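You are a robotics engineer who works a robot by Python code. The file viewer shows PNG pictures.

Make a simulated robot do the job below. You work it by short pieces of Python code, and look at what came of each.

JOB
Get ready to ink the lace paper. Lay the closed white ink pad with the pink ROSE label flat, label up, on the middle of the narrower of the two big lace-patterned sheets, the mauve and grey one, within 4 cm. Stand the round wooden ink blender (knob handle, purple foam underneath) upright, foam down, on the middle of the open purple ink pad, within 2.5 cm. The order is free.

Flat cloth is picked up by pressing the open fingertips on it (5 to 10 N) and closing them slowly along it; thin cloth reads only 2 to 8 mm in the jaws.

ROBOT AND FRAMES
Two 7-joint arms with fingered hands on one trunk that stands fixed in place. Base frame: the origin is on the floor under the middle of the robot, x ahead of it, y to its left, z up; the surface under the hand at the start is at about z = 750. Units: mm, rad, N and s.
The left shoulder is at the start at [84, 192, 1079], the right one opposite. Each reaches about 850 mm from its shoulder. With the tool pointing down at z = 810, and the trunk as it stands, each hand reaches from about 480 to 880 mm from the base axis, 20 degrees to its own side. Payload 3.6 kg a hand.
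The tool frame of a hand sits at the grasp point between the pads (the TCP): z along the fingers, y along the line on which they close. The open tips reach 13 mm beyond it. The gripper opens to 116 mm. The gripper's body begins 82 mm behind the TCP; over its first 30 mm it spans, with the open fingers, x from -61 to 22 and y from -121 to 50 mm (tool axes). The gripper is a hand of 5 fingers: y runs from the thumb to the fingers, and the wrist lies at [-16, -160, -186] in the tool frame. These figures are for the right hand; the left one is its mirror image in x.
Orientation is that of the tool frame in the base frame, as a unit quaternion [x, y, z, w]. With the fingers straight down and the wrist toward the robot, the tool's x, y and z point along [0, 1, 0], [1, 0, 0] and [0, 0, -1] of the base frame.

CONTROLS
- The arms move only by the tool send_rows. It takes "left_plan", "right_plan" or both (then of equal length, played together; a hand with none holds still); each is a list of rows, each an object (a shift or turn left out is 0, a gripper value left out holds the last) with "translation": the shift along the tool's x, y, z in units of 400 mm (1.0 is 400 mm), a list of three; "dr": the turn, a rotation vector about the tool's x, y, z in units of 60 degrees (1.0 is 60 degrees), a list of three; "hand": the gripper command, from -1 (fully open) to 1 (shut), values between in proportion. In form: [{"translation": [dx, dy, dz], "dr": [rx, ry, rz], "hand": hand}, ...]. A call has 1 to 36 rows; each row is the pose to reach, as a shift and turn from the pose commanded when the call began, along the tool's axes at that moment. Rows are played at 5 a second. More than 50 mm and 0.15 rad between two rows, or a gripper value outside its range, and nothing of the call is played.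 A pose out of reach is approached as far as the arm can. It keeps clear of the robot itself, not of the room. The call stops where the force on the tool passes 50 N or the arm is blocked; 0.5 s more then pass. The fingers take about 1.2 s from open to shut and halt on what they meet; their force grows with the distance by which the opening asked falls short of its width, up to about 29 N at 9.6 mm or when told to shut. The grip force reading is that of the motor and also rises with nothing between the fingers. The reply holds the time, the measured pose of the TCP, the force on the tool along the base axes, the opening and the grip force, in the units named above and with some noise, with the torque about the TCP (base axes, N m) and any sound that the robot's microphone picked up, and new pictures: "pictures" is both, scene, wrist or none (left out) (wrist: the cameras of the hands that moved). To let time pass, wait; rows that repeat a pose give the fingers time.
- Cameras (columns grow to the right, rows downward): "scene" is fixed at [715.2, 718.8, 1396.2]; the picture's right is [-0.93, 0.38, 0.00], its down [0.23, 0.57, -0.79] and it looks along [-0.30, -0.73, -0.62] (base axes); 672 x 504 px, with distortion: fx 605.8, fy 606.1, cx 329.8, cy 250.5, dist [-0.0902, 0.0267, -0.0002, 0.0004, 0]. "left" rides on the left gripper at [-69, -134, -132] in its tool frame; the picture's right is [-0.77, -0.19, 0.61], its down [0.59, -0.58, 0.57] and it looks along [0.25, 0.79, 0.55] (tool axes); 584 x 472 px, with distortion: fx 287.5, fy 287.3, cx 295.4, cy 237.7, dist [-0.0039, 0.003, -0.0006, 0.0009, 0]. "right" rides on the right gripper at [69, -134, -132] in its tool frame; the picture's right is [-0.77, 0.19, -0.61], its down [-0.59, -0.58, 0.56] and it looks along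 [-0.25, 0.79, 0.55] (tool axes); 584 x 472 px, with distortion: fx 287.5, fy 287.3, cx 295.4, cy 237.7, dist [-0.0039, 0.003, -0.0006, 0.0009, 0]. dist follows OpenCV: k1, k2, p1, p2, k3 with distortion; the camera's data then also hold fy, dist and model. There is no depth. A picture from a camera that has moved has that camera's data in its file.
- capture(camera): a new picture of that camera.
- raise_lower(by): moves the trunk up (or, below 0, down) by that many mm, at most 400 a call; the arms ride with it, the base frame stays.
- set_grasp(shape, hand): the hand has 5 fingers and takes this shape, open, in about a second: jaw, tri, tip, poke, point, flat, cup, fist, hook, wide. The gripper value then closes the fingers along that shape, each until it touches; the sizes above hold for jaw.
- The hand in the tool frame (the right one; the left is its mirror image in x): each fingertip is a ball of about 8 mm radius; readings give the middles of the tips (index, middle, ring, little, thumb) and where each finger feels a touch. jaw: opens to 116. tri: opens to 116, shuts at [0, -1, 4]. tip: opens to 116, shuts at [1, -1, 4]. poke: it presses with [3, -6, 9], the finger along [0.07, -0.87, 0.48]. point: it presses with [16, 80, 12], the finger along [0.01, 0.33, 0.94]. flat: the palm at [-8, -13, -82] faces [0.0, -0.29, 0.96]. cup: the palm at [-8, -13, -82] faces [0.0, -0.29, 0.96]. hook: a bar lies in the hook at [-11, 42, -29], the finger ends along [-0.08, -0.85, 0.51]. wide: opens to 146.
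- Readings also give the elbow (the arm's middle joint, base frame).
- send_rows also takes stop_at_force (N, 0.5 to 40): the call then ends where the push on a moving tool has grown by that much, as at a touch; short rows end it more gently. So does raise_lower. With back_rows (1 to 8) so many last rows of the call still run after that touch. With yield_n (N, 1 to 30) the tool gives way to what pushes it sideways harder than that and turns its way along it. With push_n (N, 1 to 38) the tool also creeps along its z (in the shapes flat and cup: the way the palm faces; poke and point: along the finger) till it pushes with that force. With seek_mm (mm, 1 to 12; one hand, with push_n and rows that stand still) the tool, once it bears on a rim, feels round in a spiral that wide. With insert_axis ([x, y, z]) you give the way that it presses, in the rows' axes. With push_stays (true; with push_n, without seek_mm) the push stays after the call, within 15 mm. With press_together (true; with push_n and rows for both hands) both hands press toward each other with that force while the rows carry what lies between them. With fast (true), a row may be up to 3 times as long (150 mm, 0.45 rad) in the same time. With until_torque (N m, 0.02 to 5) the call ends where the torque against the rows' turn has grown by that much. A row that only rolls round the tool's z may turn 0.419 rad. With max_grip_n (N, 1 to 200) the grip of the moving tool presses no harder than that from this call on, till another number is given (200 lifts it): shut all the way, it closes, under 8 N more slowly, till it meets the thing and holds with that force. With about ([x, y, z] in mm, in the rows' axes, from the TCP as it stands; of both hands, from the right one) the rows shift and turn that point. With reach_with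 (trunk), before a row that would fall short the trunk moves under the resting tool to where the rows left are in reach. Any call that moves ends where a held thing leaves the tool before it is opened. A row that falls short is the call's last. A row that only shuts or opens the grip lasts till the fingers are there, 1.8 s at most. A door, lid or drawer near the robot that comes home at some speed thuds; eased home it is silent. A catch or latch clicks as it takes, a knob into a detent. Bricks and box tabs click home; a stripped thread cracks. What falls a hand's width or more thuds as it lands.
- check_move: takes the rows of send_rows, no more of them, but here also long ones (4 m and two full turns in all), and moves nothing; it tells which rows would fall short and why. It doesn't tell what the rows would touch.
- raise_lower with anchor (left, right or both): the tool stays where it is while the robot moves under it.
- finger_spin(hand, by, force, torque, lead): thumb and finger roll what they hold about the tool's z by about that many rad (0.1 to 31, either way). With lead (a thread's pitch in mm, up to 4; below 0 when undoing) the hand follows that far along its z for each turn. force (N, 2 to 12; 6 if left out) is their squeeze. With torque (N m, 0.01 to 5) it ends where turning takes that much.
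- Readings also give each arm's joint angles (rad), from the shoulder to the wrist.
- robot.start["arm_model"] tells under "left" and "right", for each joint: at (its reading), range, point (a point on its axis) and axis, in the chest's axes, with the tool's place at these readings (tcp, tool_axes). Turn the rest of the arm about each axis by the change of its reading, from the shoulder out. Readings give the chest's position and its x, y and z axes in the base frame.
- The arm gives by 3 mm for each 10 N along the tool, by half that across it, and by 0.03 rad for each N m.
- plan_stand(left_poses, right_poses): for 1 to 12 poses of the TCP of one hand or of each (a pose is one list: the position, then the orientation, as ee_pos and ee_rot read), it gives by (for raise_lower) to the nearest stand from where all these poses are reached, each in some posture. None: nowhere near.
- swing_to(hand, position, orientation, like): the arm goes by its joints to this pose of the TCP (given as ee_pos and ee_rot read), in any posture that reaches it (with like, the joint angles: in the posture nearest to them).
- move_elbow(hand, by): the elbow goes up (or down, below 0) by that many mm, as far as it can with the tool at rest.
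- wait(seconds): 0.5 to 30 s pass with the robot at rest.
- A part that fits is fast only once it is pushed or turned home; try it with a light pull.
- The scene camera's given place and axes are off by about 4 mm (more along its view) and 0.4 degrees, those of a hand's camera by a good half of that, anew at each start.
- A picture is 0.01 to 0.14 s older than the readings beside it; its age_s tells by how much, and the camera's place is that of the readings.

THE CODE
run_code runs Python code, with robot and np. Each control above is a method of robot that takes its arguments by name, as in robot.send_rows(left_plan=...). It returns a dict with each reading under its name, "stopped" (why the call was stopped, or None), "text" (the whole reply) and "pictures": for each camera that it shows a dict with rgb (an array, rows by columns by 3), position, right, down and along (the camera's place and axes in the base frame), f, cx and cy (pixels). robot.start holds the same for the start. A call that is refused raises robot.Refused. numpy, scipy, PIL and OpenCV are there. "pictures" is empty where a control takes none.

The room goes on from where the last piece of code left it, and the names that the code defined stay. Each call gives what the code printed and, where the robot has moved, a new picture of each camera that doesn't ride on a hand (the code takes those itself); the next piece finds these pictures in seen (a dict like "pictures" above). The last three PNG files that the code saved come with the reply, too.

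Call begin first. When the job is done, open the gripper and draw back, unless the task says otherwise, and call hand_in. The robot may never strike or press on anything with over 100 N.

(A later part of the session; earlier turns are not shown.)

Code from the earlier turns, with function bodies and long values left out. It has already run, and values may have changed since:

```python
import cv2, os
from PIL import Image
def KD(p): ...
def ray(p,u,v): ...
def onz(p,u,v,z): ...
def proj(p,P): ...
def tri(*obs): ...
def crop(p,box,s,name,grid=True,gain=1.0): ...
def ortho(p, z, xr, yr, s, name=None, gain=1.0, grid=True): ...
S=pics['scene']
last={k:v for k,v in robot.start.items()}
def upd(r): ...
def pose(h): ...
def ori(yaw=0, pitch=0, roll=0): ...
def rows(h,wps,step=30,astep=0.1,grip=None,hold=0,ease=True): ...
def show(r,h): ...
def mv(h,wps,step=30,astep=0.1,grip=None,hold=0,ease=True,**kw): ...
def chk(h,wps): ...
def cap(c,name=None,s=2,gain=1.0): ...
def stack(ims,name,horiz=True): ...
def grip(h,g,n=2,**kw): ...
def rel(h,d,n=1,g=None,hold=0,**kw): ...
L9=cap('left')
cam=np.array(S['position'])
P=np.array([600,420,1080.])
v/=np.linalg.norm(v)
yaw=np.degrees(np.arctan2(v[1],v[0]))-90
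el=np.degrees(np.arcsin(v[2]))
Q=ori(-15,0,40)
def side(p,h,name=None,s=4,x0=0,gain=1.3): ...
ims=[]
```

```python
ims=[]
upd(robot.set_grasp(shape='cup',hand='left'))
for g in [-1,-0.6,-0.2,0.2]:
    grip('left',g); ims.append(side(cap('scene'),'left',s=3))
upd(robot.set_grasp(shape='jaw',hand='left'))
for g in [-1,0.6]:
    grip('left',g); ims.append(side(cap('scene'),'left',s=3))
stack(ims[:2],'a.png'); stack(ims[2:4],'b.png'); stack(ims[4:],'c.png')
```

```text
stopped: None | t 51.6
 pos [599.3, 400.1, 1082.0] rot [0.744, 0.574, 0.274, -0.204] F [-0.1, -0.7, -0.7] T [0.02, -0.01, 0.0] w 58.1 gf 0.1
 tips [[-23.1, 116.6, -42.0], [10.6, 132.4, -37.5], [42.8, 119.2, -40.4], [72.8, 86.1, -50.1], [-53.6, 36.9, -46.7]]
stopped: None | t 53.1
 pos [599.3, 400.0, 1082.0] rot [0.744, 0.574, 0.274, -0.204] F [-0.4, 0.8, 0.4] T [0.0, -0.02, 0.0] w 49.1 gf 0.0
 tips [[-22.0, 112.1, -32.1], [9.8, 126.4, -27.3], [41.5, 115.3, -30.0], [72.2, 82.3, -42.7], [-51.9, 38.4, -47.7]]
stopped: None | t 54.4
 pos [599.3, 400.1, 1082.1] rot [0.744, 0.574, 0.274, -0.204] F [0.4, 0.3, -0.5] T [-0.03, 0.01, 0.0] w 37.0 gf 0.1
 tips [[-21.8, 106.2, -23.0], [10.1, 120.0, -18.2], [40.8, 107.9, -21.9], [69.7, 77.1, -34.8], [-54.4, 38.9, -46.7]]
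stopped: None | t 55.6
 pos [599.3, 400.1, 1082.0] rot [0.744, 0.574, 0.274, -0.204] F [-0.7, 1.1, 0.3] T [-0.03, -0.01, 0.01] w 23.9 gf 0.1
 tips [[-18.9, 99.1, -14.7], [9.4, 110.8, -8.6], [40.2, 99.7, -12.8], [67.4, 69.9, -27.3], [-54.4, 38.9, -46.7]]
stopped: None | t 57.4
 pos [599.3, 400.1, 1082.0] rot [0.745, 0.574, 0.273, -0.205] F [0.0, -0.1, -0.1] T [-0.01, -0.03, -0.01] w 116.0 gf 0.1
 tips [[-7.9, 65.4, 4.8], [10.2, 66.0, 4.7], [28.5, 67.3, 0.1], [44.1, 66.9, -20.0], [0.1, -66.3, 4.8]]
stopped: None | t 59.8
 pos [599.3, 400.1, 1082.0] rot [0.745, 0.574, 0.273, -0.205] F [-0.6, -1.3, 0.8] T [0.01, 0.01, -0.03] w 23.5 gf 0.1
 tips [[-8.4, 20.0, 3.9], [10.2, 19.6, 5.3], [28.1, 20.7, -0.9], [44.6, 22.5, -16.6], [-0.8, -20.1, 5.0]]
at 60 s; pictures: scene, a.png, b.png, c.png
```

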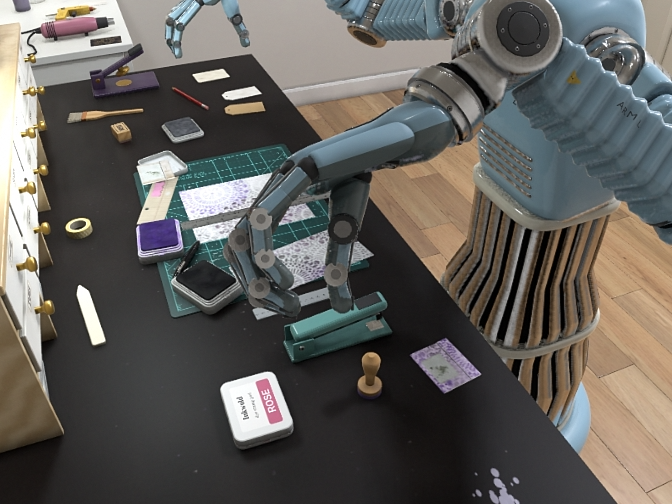

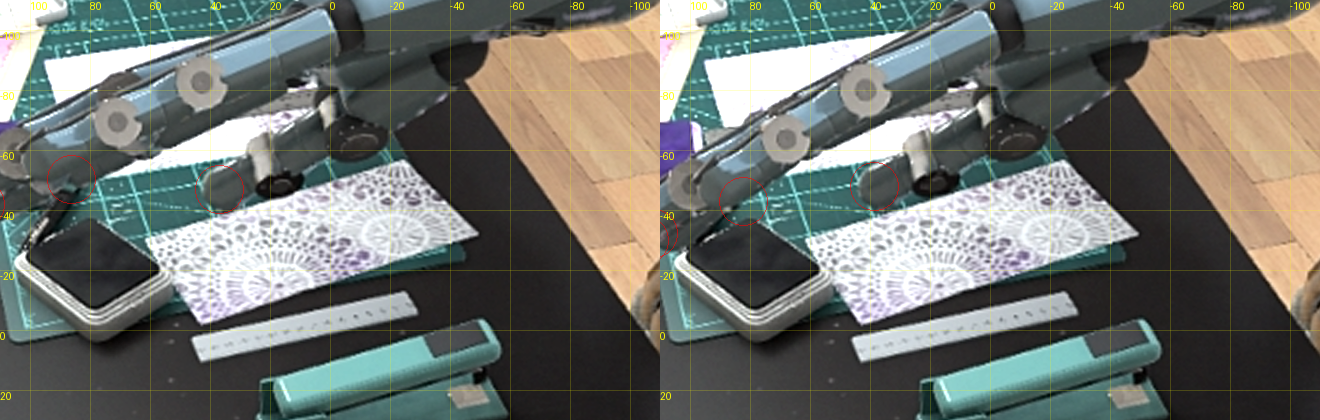

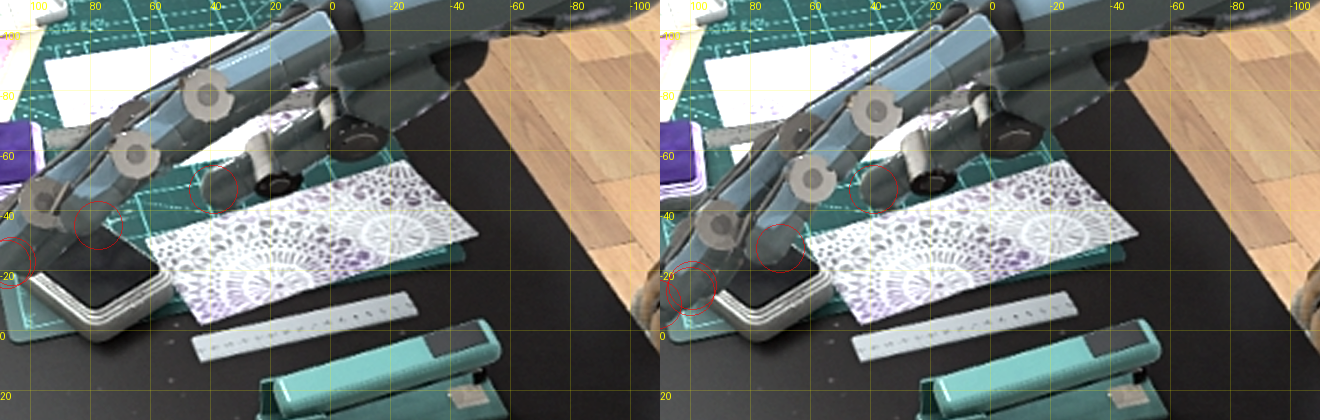

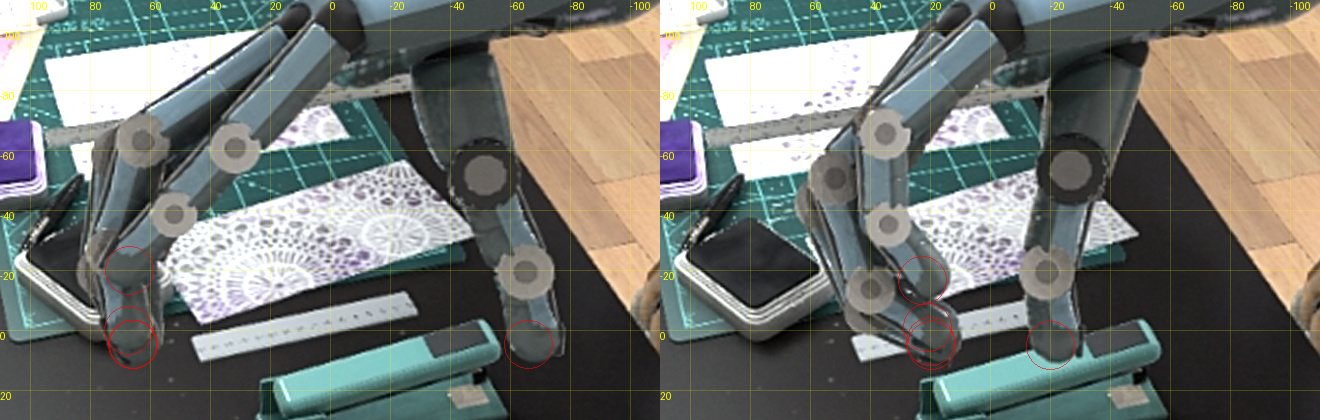

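```python
ims=[]
for g in [-0.8,-0.67,-0.5,-0.3,0,0.3]:
    grip('left',g); ims.append(side(cap('scene'),'left',s=4).crop((440,100,880,560)))
stack(ims[:3],'a.png'); stack(ims[3:],'b.png')
ims=[]
upd(robot.set_grasp(shape='wide',hand='left'))
for g in [-0.5,-0.33,-0.2]:
    grip('left',g); ims.append(side(cap('scene'),'left',s=4).crop((440,100,880,560)))
stack(ims,'c.png')
upd(robot.set_grasp(shape='jaw',hand='left'));
```

```text
stopped: None | t 61.3
 pos [599.3, 400.1, 1082.0] rot [0.745, 0.574, 0.273, -0.205] F [0.9, 0.8, -0.2] T [0.01, -0.01, 0.0] w 103.7 gf 0.0
 tips [[-8.8, 60.7, 4.3], [9.5, 59.8, 4.8], [28.0, 60.5, 0.5], [42.6, 60.2, -15.9], [-0.1, -60.6, 3.9]]
stopped: None | t 62.4
 pos [599.3, 400.1, 1082.0] rot [0.745, 0.574, 0.273, -0.205] F [-0.3, -0.2, -1.0] T [-0.01, 0.01, -0.01] w 96.9 gf 0.1
 tips [[-8.2, 55.8, 4.0], [10.6, 55.3, 5.0], [27.5, 58.1, -0.6], [42.9, 58.1, -17.4], [-0.1, -56.4, 5.3]]
stopped: None | t 63.5
 pos [599.3, 400.1, 1082.0] rot [0.745, 0.574, 0.273, -0.205] F [-0.4, 0.5, 0.6] T [0.01, -0.01, 0.04] w 85.9 gf 0.1
 tips [[-9.1, 51.7, 4.1], [10.6, 50.9, 4.2], [27.9, 51.9, -0.2], [43.3, 53.6, -16.8], [-0.6, -51.6, 3.7]]
stopped: None | t 64.3
 pos [599.3, 400.1, 1082.0] rot [0.745, 0.574, 0.273, -0.205] F [0.3, 0.6, 0.0] T [-0.01, 0.01, -0.01] w 75.5 gf 0.0
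 tips [[-8.7, 45.8, 3.3], [9.1, 46.6, 3.8], [27.3, 46.4, -1.0], [42.7, 48.7, -16.8], [0.6, -45.0, 4.3]]
stopped: None | t 65.4
 pos [599.3, 400.1, 1082.0] rot [0.745, 0.574, 0.273, -0.205] F [0.6, -0.1, -0.8] T [-0.01, -0.01, 0.0] w 58.1 gf 0.1
 tips [[-9.0, 35.9, 4.2], [10.3, 37.7, 4.5], [26.5, 38.2, 0.0], [43.4, 40.1, -15.9], [0.3, -38.7, 5.4]]
stopped: None | t 66.6
 pos [599.3, 400.1, 1082.0] rot [0.745, 0.574, 0.273, -0.205] F [-0.2, 0.3, 0.3] T [0.0, 0.01, 0.01] w 40.5 gf 0.0
 tips [[-8.6, 26.6, 3.9], [9.6, 28.3, 4.9], [27.1, 28.3, -0.3], [44.2, 32.2, -16.2], [0.1, -28.7, 4.4]]
stopped: None | t 69.3
 pos [599.3, 400.1, 1082.0] rot [0.745, 0.574, 0.273, -0.205] F [0.7, 0.5, 0.9] T [0.0, 0.01, 0.0] w 109.7 gf 0.1
 tips [[-7.9, 62.8, 4.0], [9.4, 62.5, 3.4], [27.4, 62.4, 0.6], [43.9, 65.4, -18.1], [-0.3, -63.1, 4.0]]
stopped: None | t 70.3
 pos [599.3, 400.1, 1082.0] rot [0.745, 0.574, 0.273, -0.205] F [-0.4, 0.3, 0.4] T [-0.02, 0.02, -0.03] w 97.3 gf 0.1
 tips [[-9.0, 56.1, 5.2], [10.0, 55.8, 3.8], [26.5, 56.9, 0.1], [44.1, 60.0, -15.8], [-0.3, -57.5, 5.8]]
stopped: None | t 71.9
 pos [599.3, 400.1, 1082.0] rot [0.745, 0.574, 0.273, -0.205] F [0.3, -0.4, -0.2] T [-0.02, 0.02, -0.02] w 88.4 gf 0.0
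 tips [[-8.2, 51.3, 5.5], [9.8, 51.2, 4.5], [27.6, 53.0, 0.4], [43.7, 53.8, -16.4], [0.5, -53.0, 4.7]]
at 73 s; pictures: scene, a.png, b.png, c.png
```

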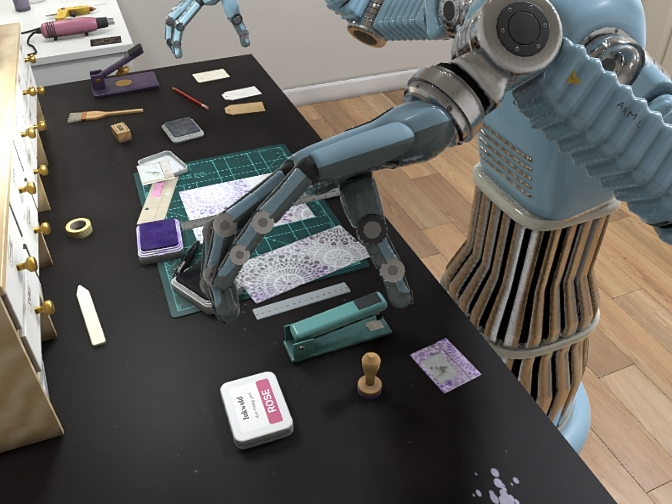

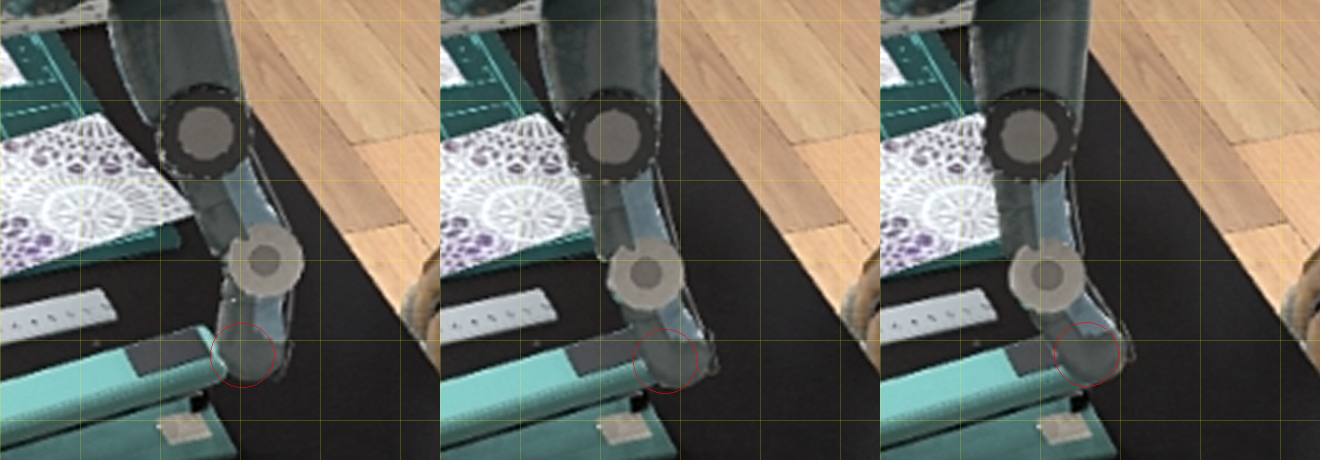

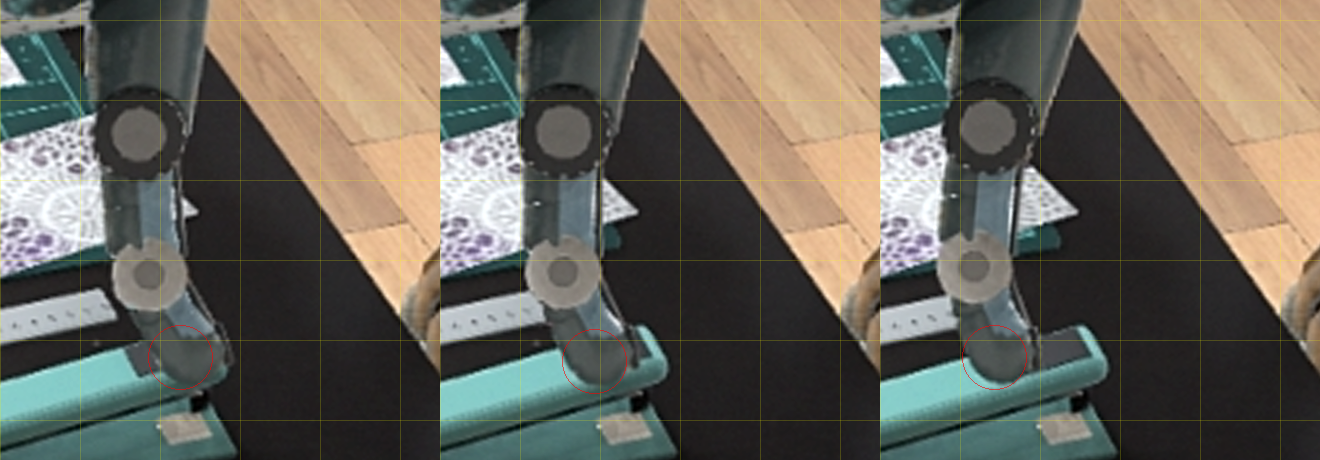

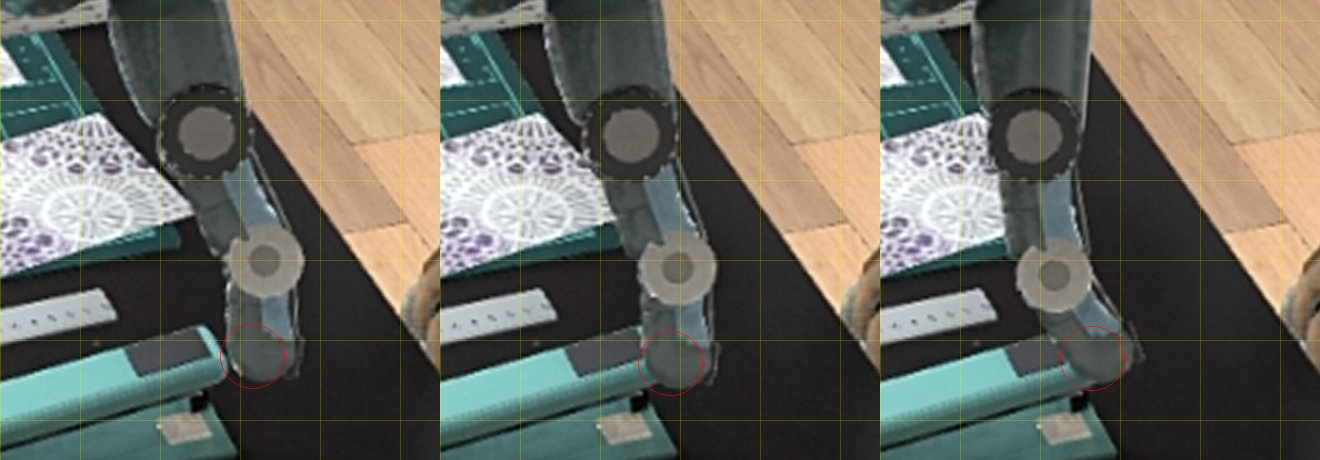

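```python
mv('left',[((600,330,1000),ori(-20))])
print(last['left_joint angles'],last['left_elbow'])
chk('left',[((627,238,900),ori(-91)),((627,238,765),ori(-91))])
def P7(p,r): return list(map(float,p))+list(map(float,r.as_quat()))
r=robot.plan_stand(left_poses=[P7((627,238,880),ori(-91)),P7((627,238,765),ori(-91)),P7((467,-27,768),ori(-80)),P7((467,-27,880),ori(-80))]); print(r['text'])
```

```text
stopped: None | t 75.4
 pos [600.5, 330.9, 998.3] rot [0.819, 0.573, 0.0, -0.003] F [0.7, -0.4, -1.6] T [0.0, 0.01, -0.04] w 106.6 gf 0.1
[0.754, 1.194, 0.101, 1.731, 1.302, -1.414, 0.028] [232.5, 460.4, 1013.4]
every row is in reach
left fingertips at the last pose, as now bent (base frame): [[617.0, 173.0, 762.0], [636.0, 173.0, 761.0], [653.0, 172.0, 766.0], [669.0, 175.0, 783.0], [628.0, 305.0, 762.0]]
by: -200.0
at 76 s; pictures: scene
```

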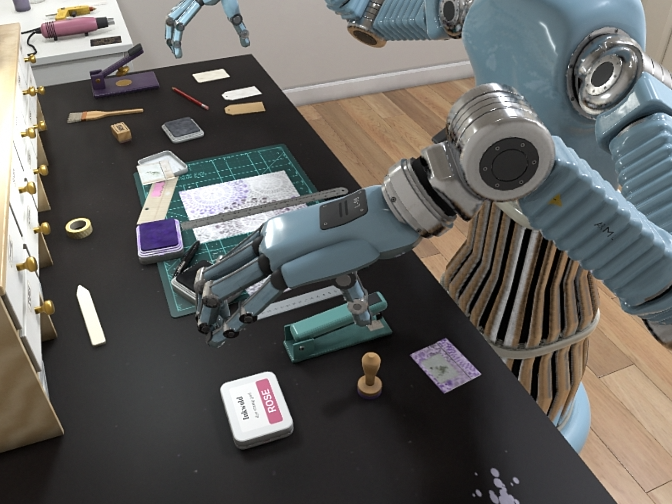

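```python
upd(robot.set_grasp(shape='wide',hand='left'))
grip('left',-0.75)
mv('left',[((627,238,900),ori(-91))],hold=2)
print(last['left_joint angles'],last['left_elbow'],last['chest position'])
L10=cap('left','left.png',gain=1.3)
ortho(L10,772,(560,690),(170,310),3.5,'a.png',gain=1.4)
```

```text
stopped: None | t 80.8
 pos [600.5, 330.9, 998.2] rot [0.819, 0.573, 0.0, -0.003] F [0.2, -0.6, -0.3] T [-0.02, 0.0, 0.0] w 128.6 gf 0.0
 tips [[-9.1, 70.6, 2.2], [10.8, 71.2, 1.4], [26.8, 72.4, -3.8], [43.1, 69.3, -22.5], [-0.5, -72.6, -0.5]]
stopped: None | t 84.3
 pos [627.0, 237.3, 899.9] rot [1.0, -0.008, 0.003, 0.001] F [0.0, -0.2, -0.2] T [-0.01, -0.01, -0.01] w 128.8 gf 0.1
[1.292, 0.801, -0.237, 0.665, 1.611, -1.847, -1.48] [363.9, 338.6, 1034.3] [55.9, 0.4, 1083.5]
at 84 s; pictures: scene, left.png, a.png
```

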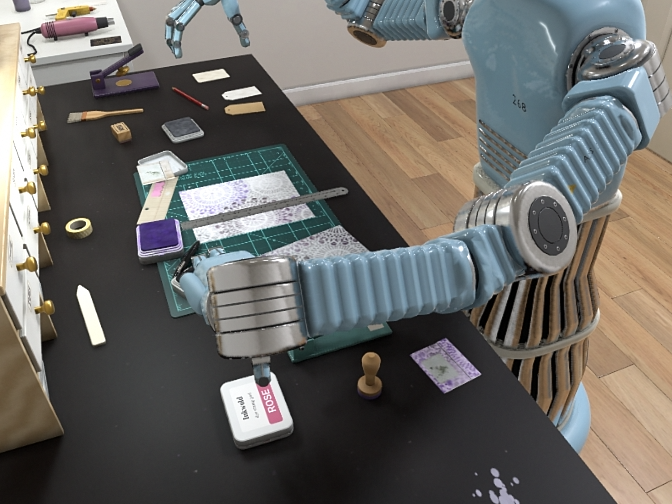

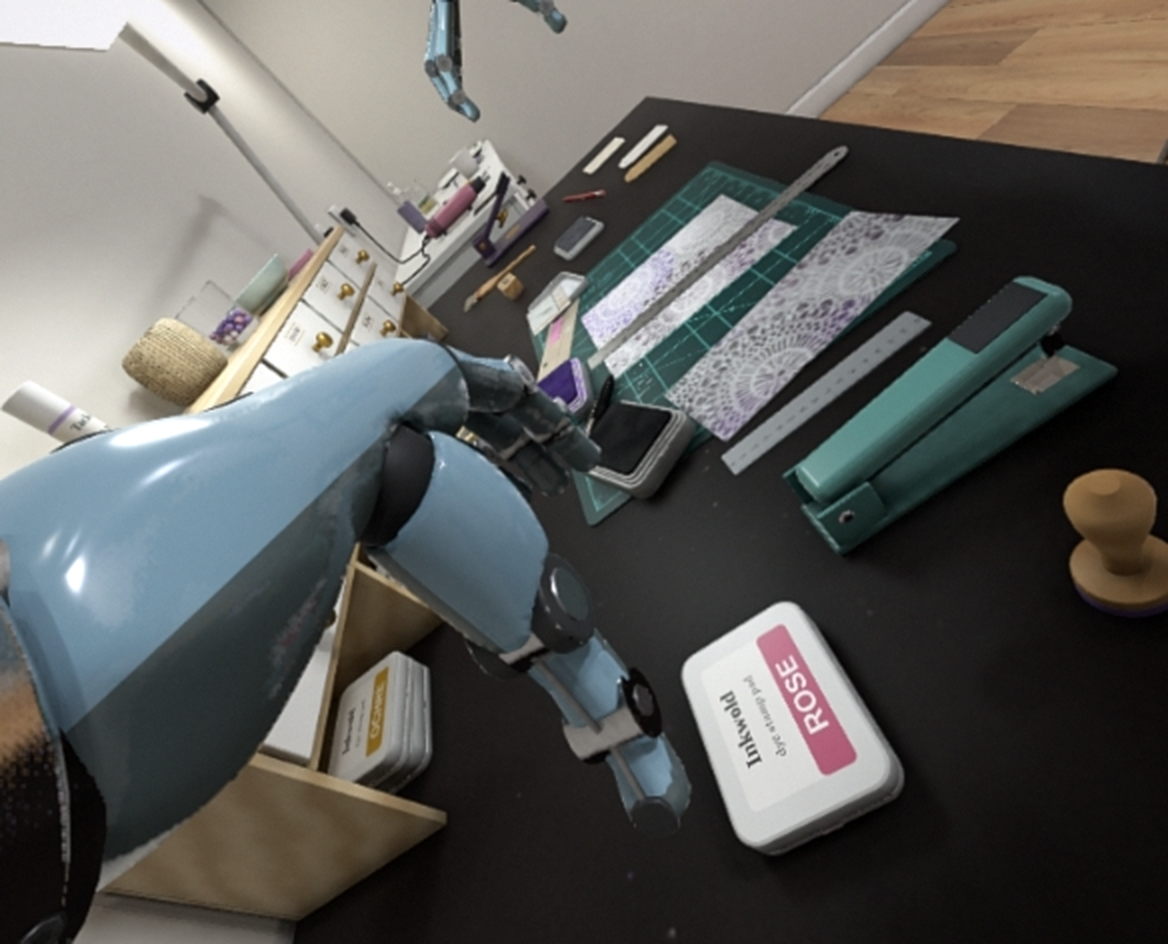

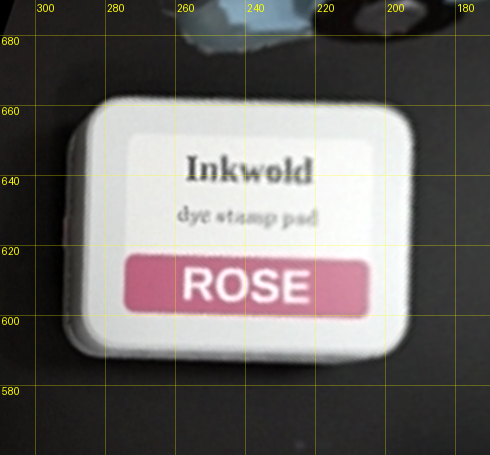

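```python
grip('left',-0.65)
mv('left',[((624,239,800),ori(-91.3))],step=20,hold=2)
print(last['left_joint angles'],last['left_elbow'],last['chest position'])
L11=cap('left','left.png',gain=1.3)
ortho(L11,772,(560,690),(170,310),3.5,'a.png',gain=1.4)
```

```text
stopped: None | t 85.4
 pos [627.1, 237.4, 900.0] rot [1.0, -0.007, 0.003, 0.002] F [1.2, 0.3, -0.2] T [0.0, 0.0, 0.02] w 122.8 gf 0.1
 tips [[-7.6, 67.4, 4.0], [10.6, 68.3, 2.5], [26.6, 69.2, -1.8], [43.3, 67.0, -21.3], [-0.7, -70.0, 3.0]]
stopped: None | t 87.5
 pos [623.0, 240.3, 801.1] rot [1.0, -0.011, -0.003, -0.001] F [-0.2, 0.1, -0.1] T [0.02, 0.03, -0.02] w 121.7 gf 0.0
[1.211, 0.719, -0.258, 0.508, 1.553, -1.749, -1.693] [363.1, 325.2, 1001.7] [55.9, 0.2, 1083.5]
at 88 s; pictures: scene, left.png, a.png
```

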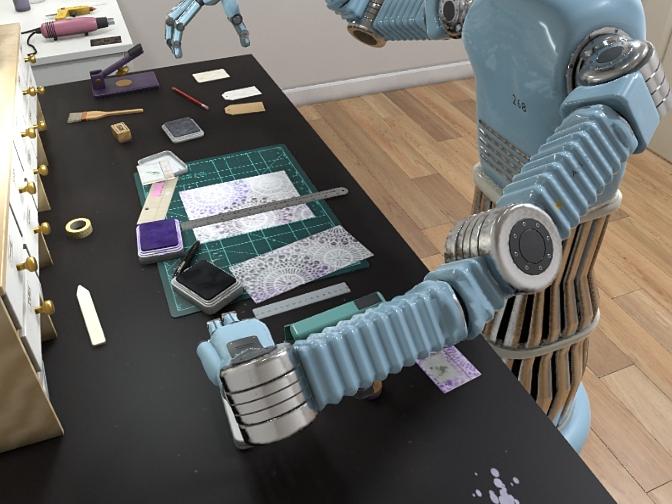

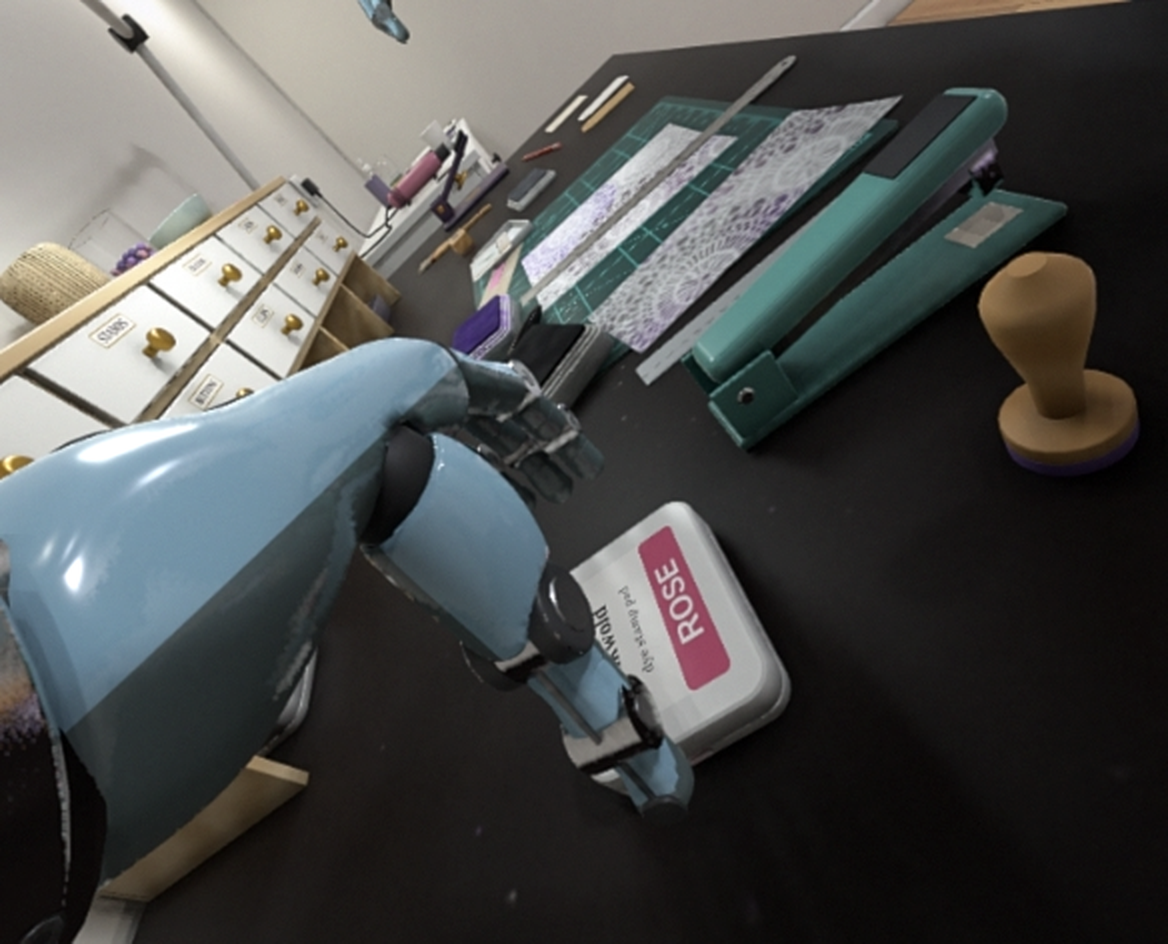

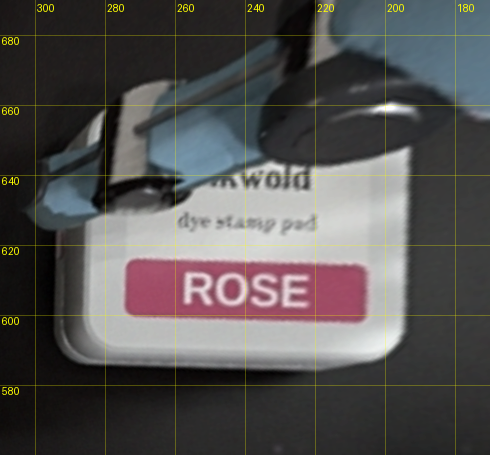

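```python
mv('left',[((623,240,772),ori(-91.3))],step=7,stop_at_force=3,ease=False,hold=1)
p=pose('left')[0]
r=rel('left',(623-p[0],240-p[1],765-p[2]),n=3,hold=2,stop_at_force=2.5)
print(last['left_joint angles'],last['left_elbow'])
L12=cap('left','left.png',gain=1.3)
```

```text
stopped: None | t 89.2
 pos [622.4, 239.9, 771.8] rot [1.0, -0.016, 0.002, 0.002] F [0.2, -0.6, 1.0] T [0.0, -0.03, 0.01] w 121.7 gf 0.0
stopped: None | t 90.4
 pos [623.2, 241.1, 764.7] rot [1.0, -0.016, 0.002, 0.001] F [0.6, 0.2, 0.5] T [0.01, -0.02, -0.01] w 121.7 gf 0.1
 touch None
[1.288, 0.658, -0.286, 0.232, 1.51, -1.705, -1.895] [376.0, 305.5, 1013.8]
at 90 s; pictures: scene, left.png
```

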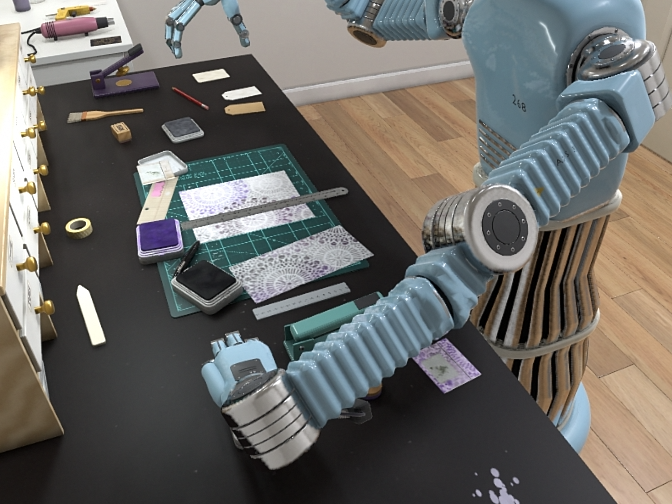

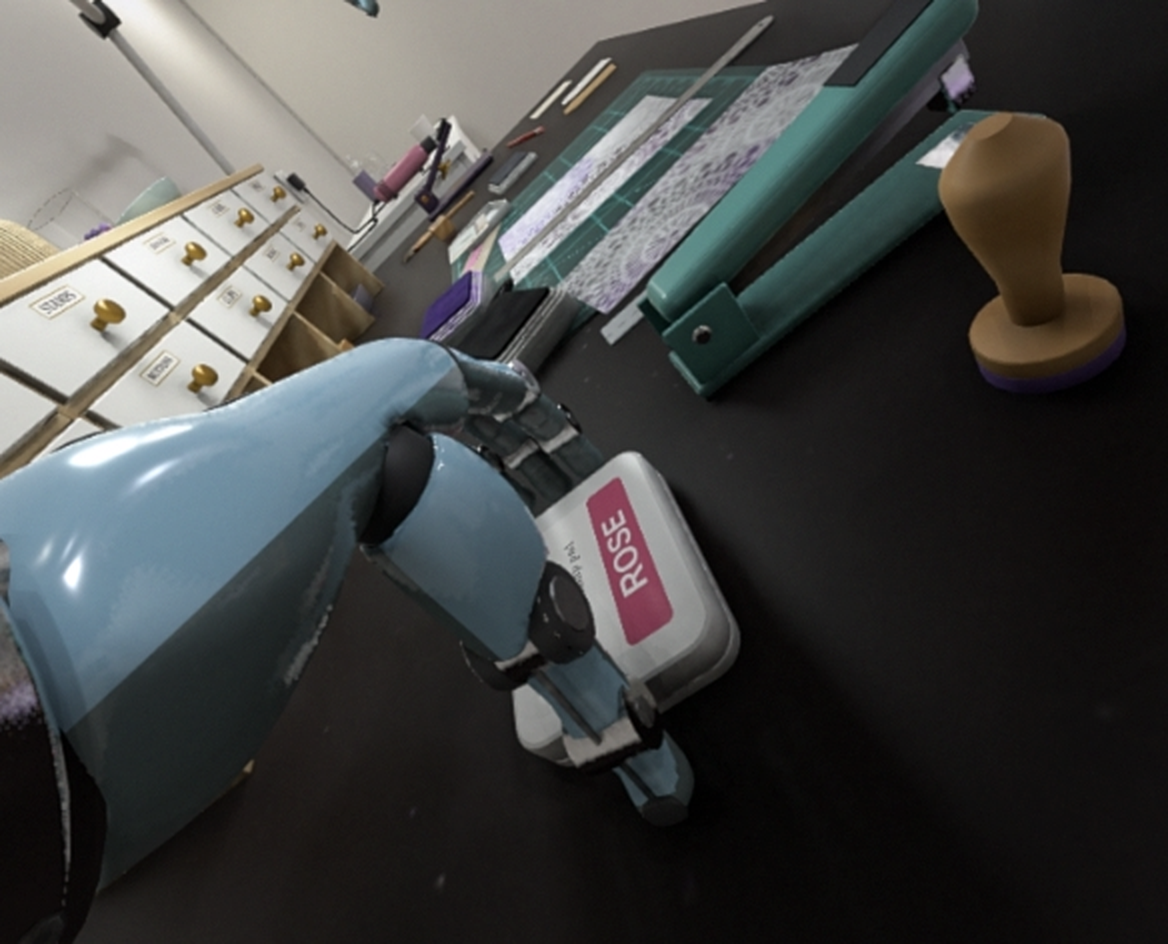

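```python
grip('left',-0.48,max_grip_n=8)
r=grip('left',1,n=3,max_grip_n=8); print(r.get('left_touch'))
r=upd(robot.wait(seconds=0.6)); show(r,'left'); print(r['left_fingertips'],r.get('left_touch'))
L13=cap('left','left.png',gain=1.3)
```

```text
stopped: None | t 91.7
 pos [623.3, 241.1, 764.8] rot [1.0, -0.016, 0.002, 0.001] F [-0.5, -1.0, -0.4] T [-0.01, -0.01, 0.0] w 106.1 gf 0.0
 tips [[-8.2, 60.5, 5.1], [9.5, 62.6, 4.7], [26.9, 62.8, -0.5], [43.1, 60.4, -15.4], [0.1, -61.9, 2.6]]
stopped: None | t 93.0
 pos [624.2, 240.4, 766.4] rot [1.0, -0.016, 0.002, -0.002] F [0.2, 0.7, 3.5] T [0.22, 0.01, -0.01] w 95.4 gf 8.0
 tips [[-9.4, 54.6, 5.0], [9.5, 55.8, 3.9], [27.4, 55.3, -1.4], [43.9, 53.5, -15.7], [0.0, -59.0, 3.4]]
[[-9.7, 49.7, 5.5], [9.6, 49.2, 4.5], [27.5, 48.6, -2.4], None, [-1.4, -48.1, -2.6]]
stopped: None | t 93.6
 pos [624.3, 240.4, 766.4] rot [1.0, -0.016, 0.002, -0.003] F [-0.3, 0.6, 3.2] T [0.21, 0.02, 0.02] w 95.4 gf 8.3
[[-9.4, 54.6, 5.0], [9.5, 55.8, 3.9], [27.4, 55.3, -1.4], [43.9, 53.5, -15.7], [0.0, -59.0, 3.4]] [[-8.5, 49.3, 4.9], [9.8, 49.3, 3.8], [26.6, 48.9, -0.7], None, [-1.2, -48.0, -2.1]]
at 94 s; pictures: scene, left.png
```

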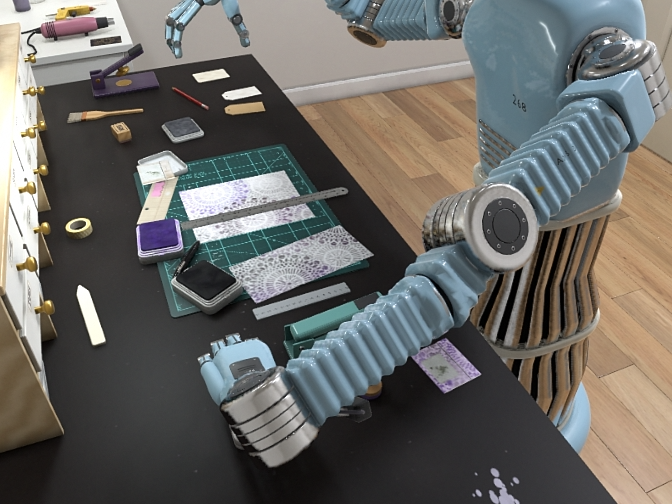

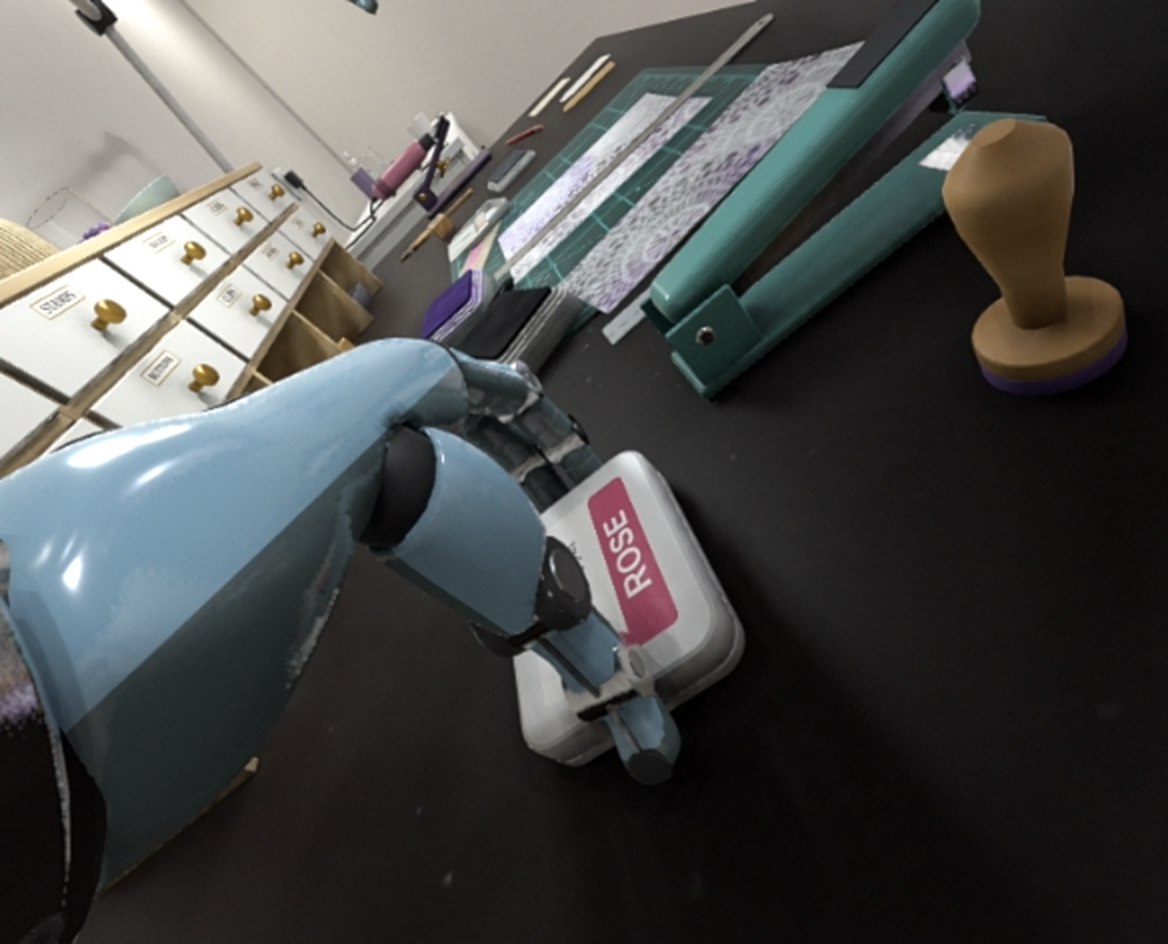

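```python
ims=[]
for i in range(3):
    r=rel('left',(0,0,2.5),n=1,hold=2); print(r['left_fingertips'][4])
    p=cap('left'); ims.append(Image.fromarray(p['rgb']).crop((230,190,400,410)).resize((510,660),Image.BICUBIC))
    if r['stopped'] or r['left_width']<90: break
stack(ims,'a.png')
```

```text
stopped: None | t 94.3
 pos [624.7, 240.5, 768.5] rot [1.0, -0.016, 0.001, -0.001] F [0.4, 0.9, 1.5] T [0.13, 0.01, -0.02] w 95.3 gf 7.4
 touch [[-8.8, 49.5, 5.1], [9.9, 48.8, 4.4], [26.8, 48.7, -0.9], None, [-1.1, -47.6, -1.0]]
[0.0, -58.2, 4.1]
stopped: None | t 95.3
 pos [623.4, 240.2, 769.9] rot [1.0, -0.016, 0.001, -0.001] F [-0.3, 0.7, -0.2] T [0.1, 0.02, -0.03] w 95.3 gf 8.1
 touch [[-7.5, 48.4, 5.4], [10.0, 48.7, 5.2], [27.4, 47.7, -1.2], None, [-1.6, -47.8, 0.7]]
[-0.1, -58.2, 5.3]
stopped: None | t 95.9
 pos [623.2, 239.5, 771.9] rot [1.0, -0.016, 0.002, 0.0] F [-0.4, -0.6, -0.6] T [-0.03, -0.02, 0.0] w 95.0 gf 7.6
 touch [[-8.2, 48.1, 5.5], [10.3, 48.0, 4.8], [27.0, 46.7, 0.0], None, [-0.8, -48.9, 2.6]]
[-0.9, -56.6, 4.4]
at 96 s; pictures: scene, a.png
```

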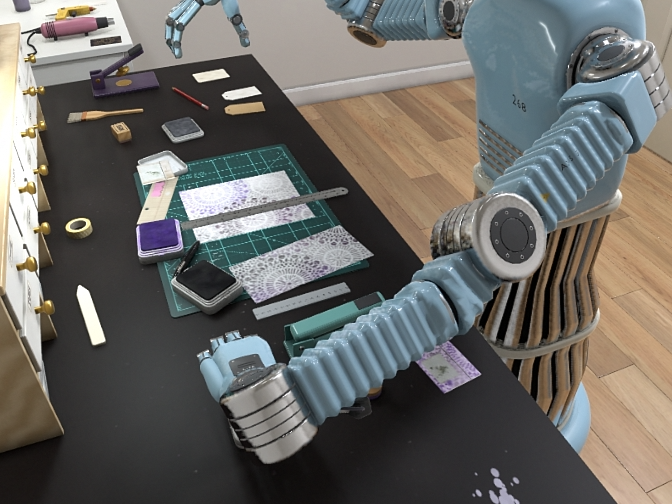

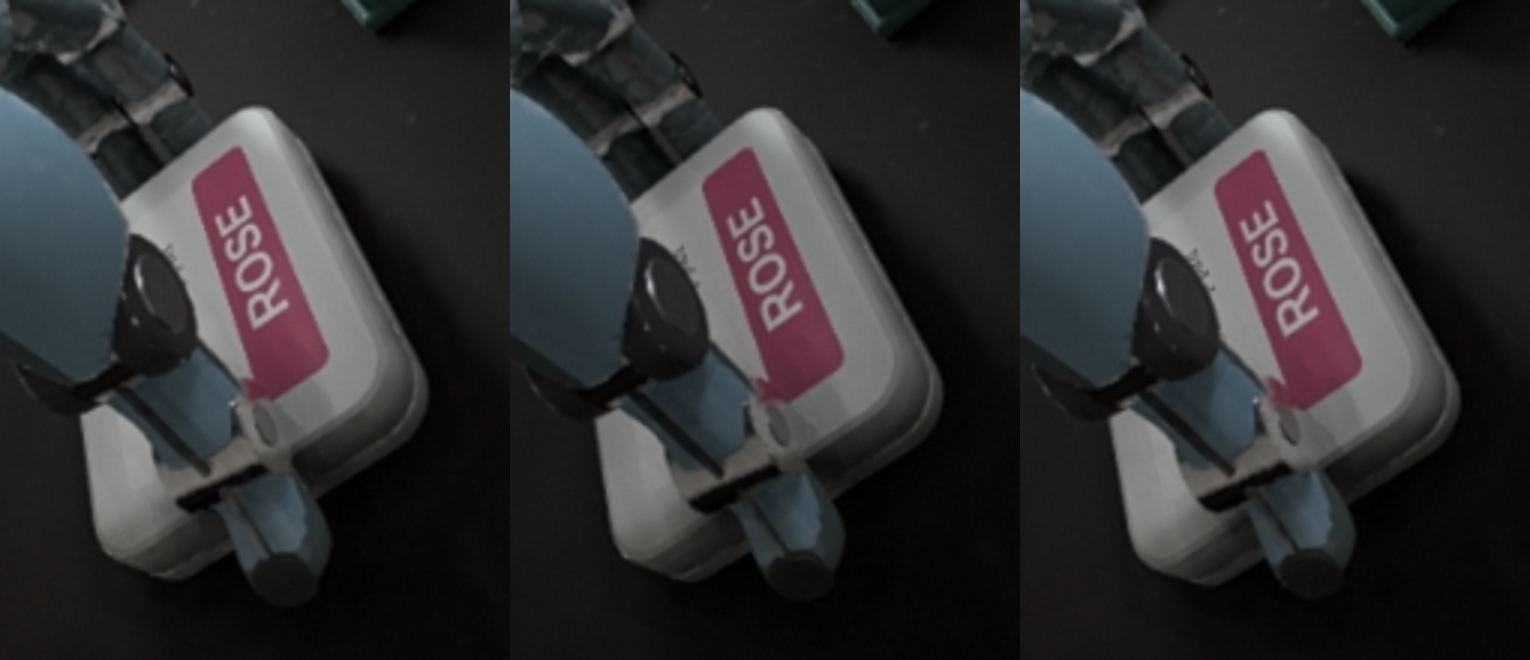

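```python
ims=[]
for i in range(3):
    r=rel('left',(0,0,2.5),n=1,hold=2); print(r['left_fingertips'][4])
    p=cap('left'); ims.append(Image.fromarray(p['rgb']).crop((230,190,400,410)).resize((510,660),Image.BICUBIC))
    t=r.get('left_touch')
    if r['stopped'] or r['left_width']<90 or (t and t[4] and t[4][2]>6.5): break
stack(ims,'a.png')
```

```text
stopped: None | t 96.7
 pos [623.7, 240.5, 775.5] rot [1.0, -0.015, 0.002, 0.0] F [0.6, -0.1, 0.0] T [0.04, -0.01, 0.04] w 95.2 gf 7.8
 touch [[-8.3, 47.6, 4.8], [10.3, 48.1, 5.3], [27.4, 46.8, 1.0], None, [-0.1, -49.4, 2.4]]
[0.2, -56.6, 6.4]
stopped: None | t 97.4
 pos [624.1, 240.1, 777.7] rot [1.0, -0.015, 0.002, 0.0] F [0.3, 0.5, -0.6] T [0.01, -0.04, 0.01] w 95.2 gf 7.7
 touch [[-8.2, 48.8, 5.0], [10.4, 48.2, 5.0], [27.0, 46.8, 0.3], None, [-0.3, -49.7, 3.0]]
[0.2, -56.6, 6.4]
stopped: None | t 98.5
 pos [625.2, 240.9, 780.1] rot [1.0, -0.015, 0.002, 0.0] F [0.7, 0.2, -0.5] T [0.08, 0.02, 0.04] w 92.8 gf 8.4
 touch [[-7.9, 44.1, 5.6], None, None, None, [0.5, -52.6, 12.8]]
[-0.6, -52.6, 5.1]
at 98 s; pictures: scene, a.png
```

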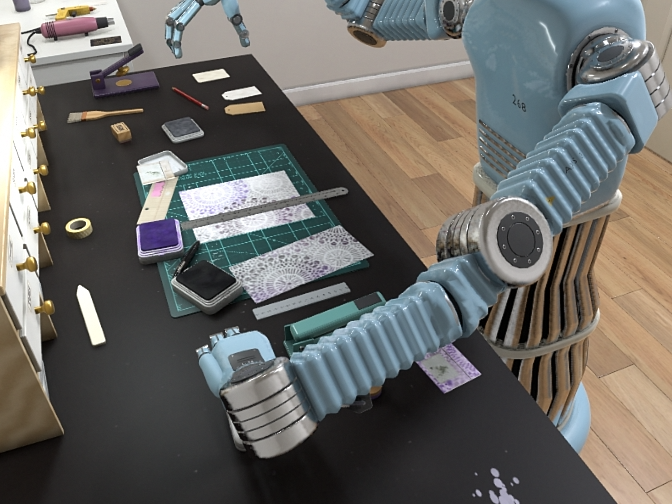

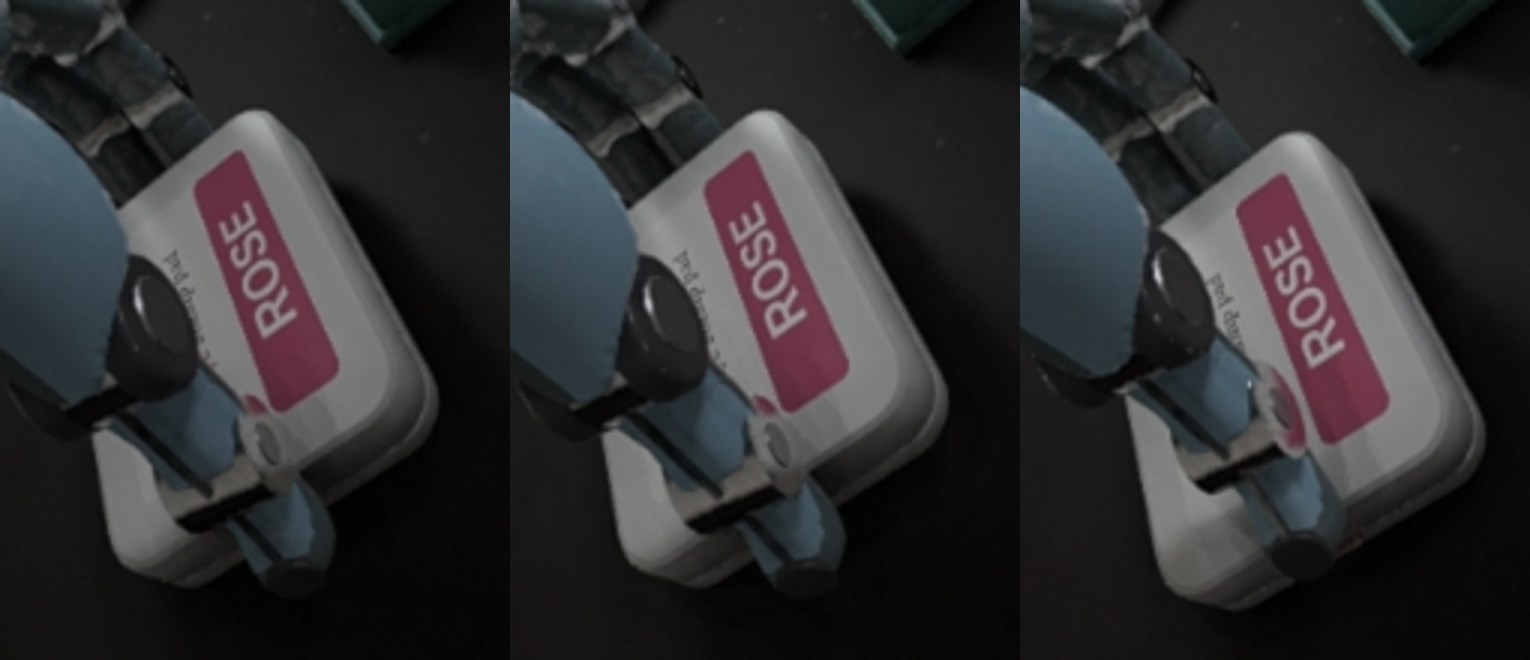

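```python
r=upd(robot.wait(seconds=0.5)); show(r,'left'); print(r['left_fingertips'],r.get('left_touch'))
if r['left_width']>80:
    pl=[{'dr':[0.11*(i+1)/5/(np.pi/3),0,0]} for i in range(5)]
    r=upd(robot.send_rows(left_plan=pl,about=[0,-52,12],stop_at_force=4)); show(r,'left'); print(r['left_fingertips'],r.get('left_touch'))
L14=cap('left','left.png',gain=1.3)
```

```text
stopped: None | t 99.0
 pos [625.2, 240.6, 780.5] rot [1.0, -0.015, 0.002, 0.0] F [-0.7, -1.0, 1.0] T [0.07, -0.03, 0.05] w 90.5 gf 7.8
[[-9.3, 48.3, 5.1], [10.5, 50.1, 5.2], [27.1, 52.6, -0.5], [44.4, 48.2, -16.9], [0.1, -49.8, 4.7]] [[-8.8, 41.5, 5.7], [10.0, 41.7, 5.6], None, None, [-0.1, -49.7, 13.0]]
stopped: None | t 100.5
 pos [624.7, 238.7, 776.8] rot [0.998, -0.016, 0.003, -0.058] F [-0.6, -0.9, 2.5] T [0.15, -0.05, 0.01] w 70.4 gf 7.3
[[-10.3, 42.3, 5.0], [9.4, 42.7, 3.3], [27.1, 52.6, -0.5], [43.3, 41.1, -17.3], [-0.3, -44.1, 4.6]] [[-8.9, 36.4, 4.8], [9.7, 35.5, 4.9], None, None, [0.6, -43.0, 12.3]]
at 100 s; pictures: scene, left.png
```

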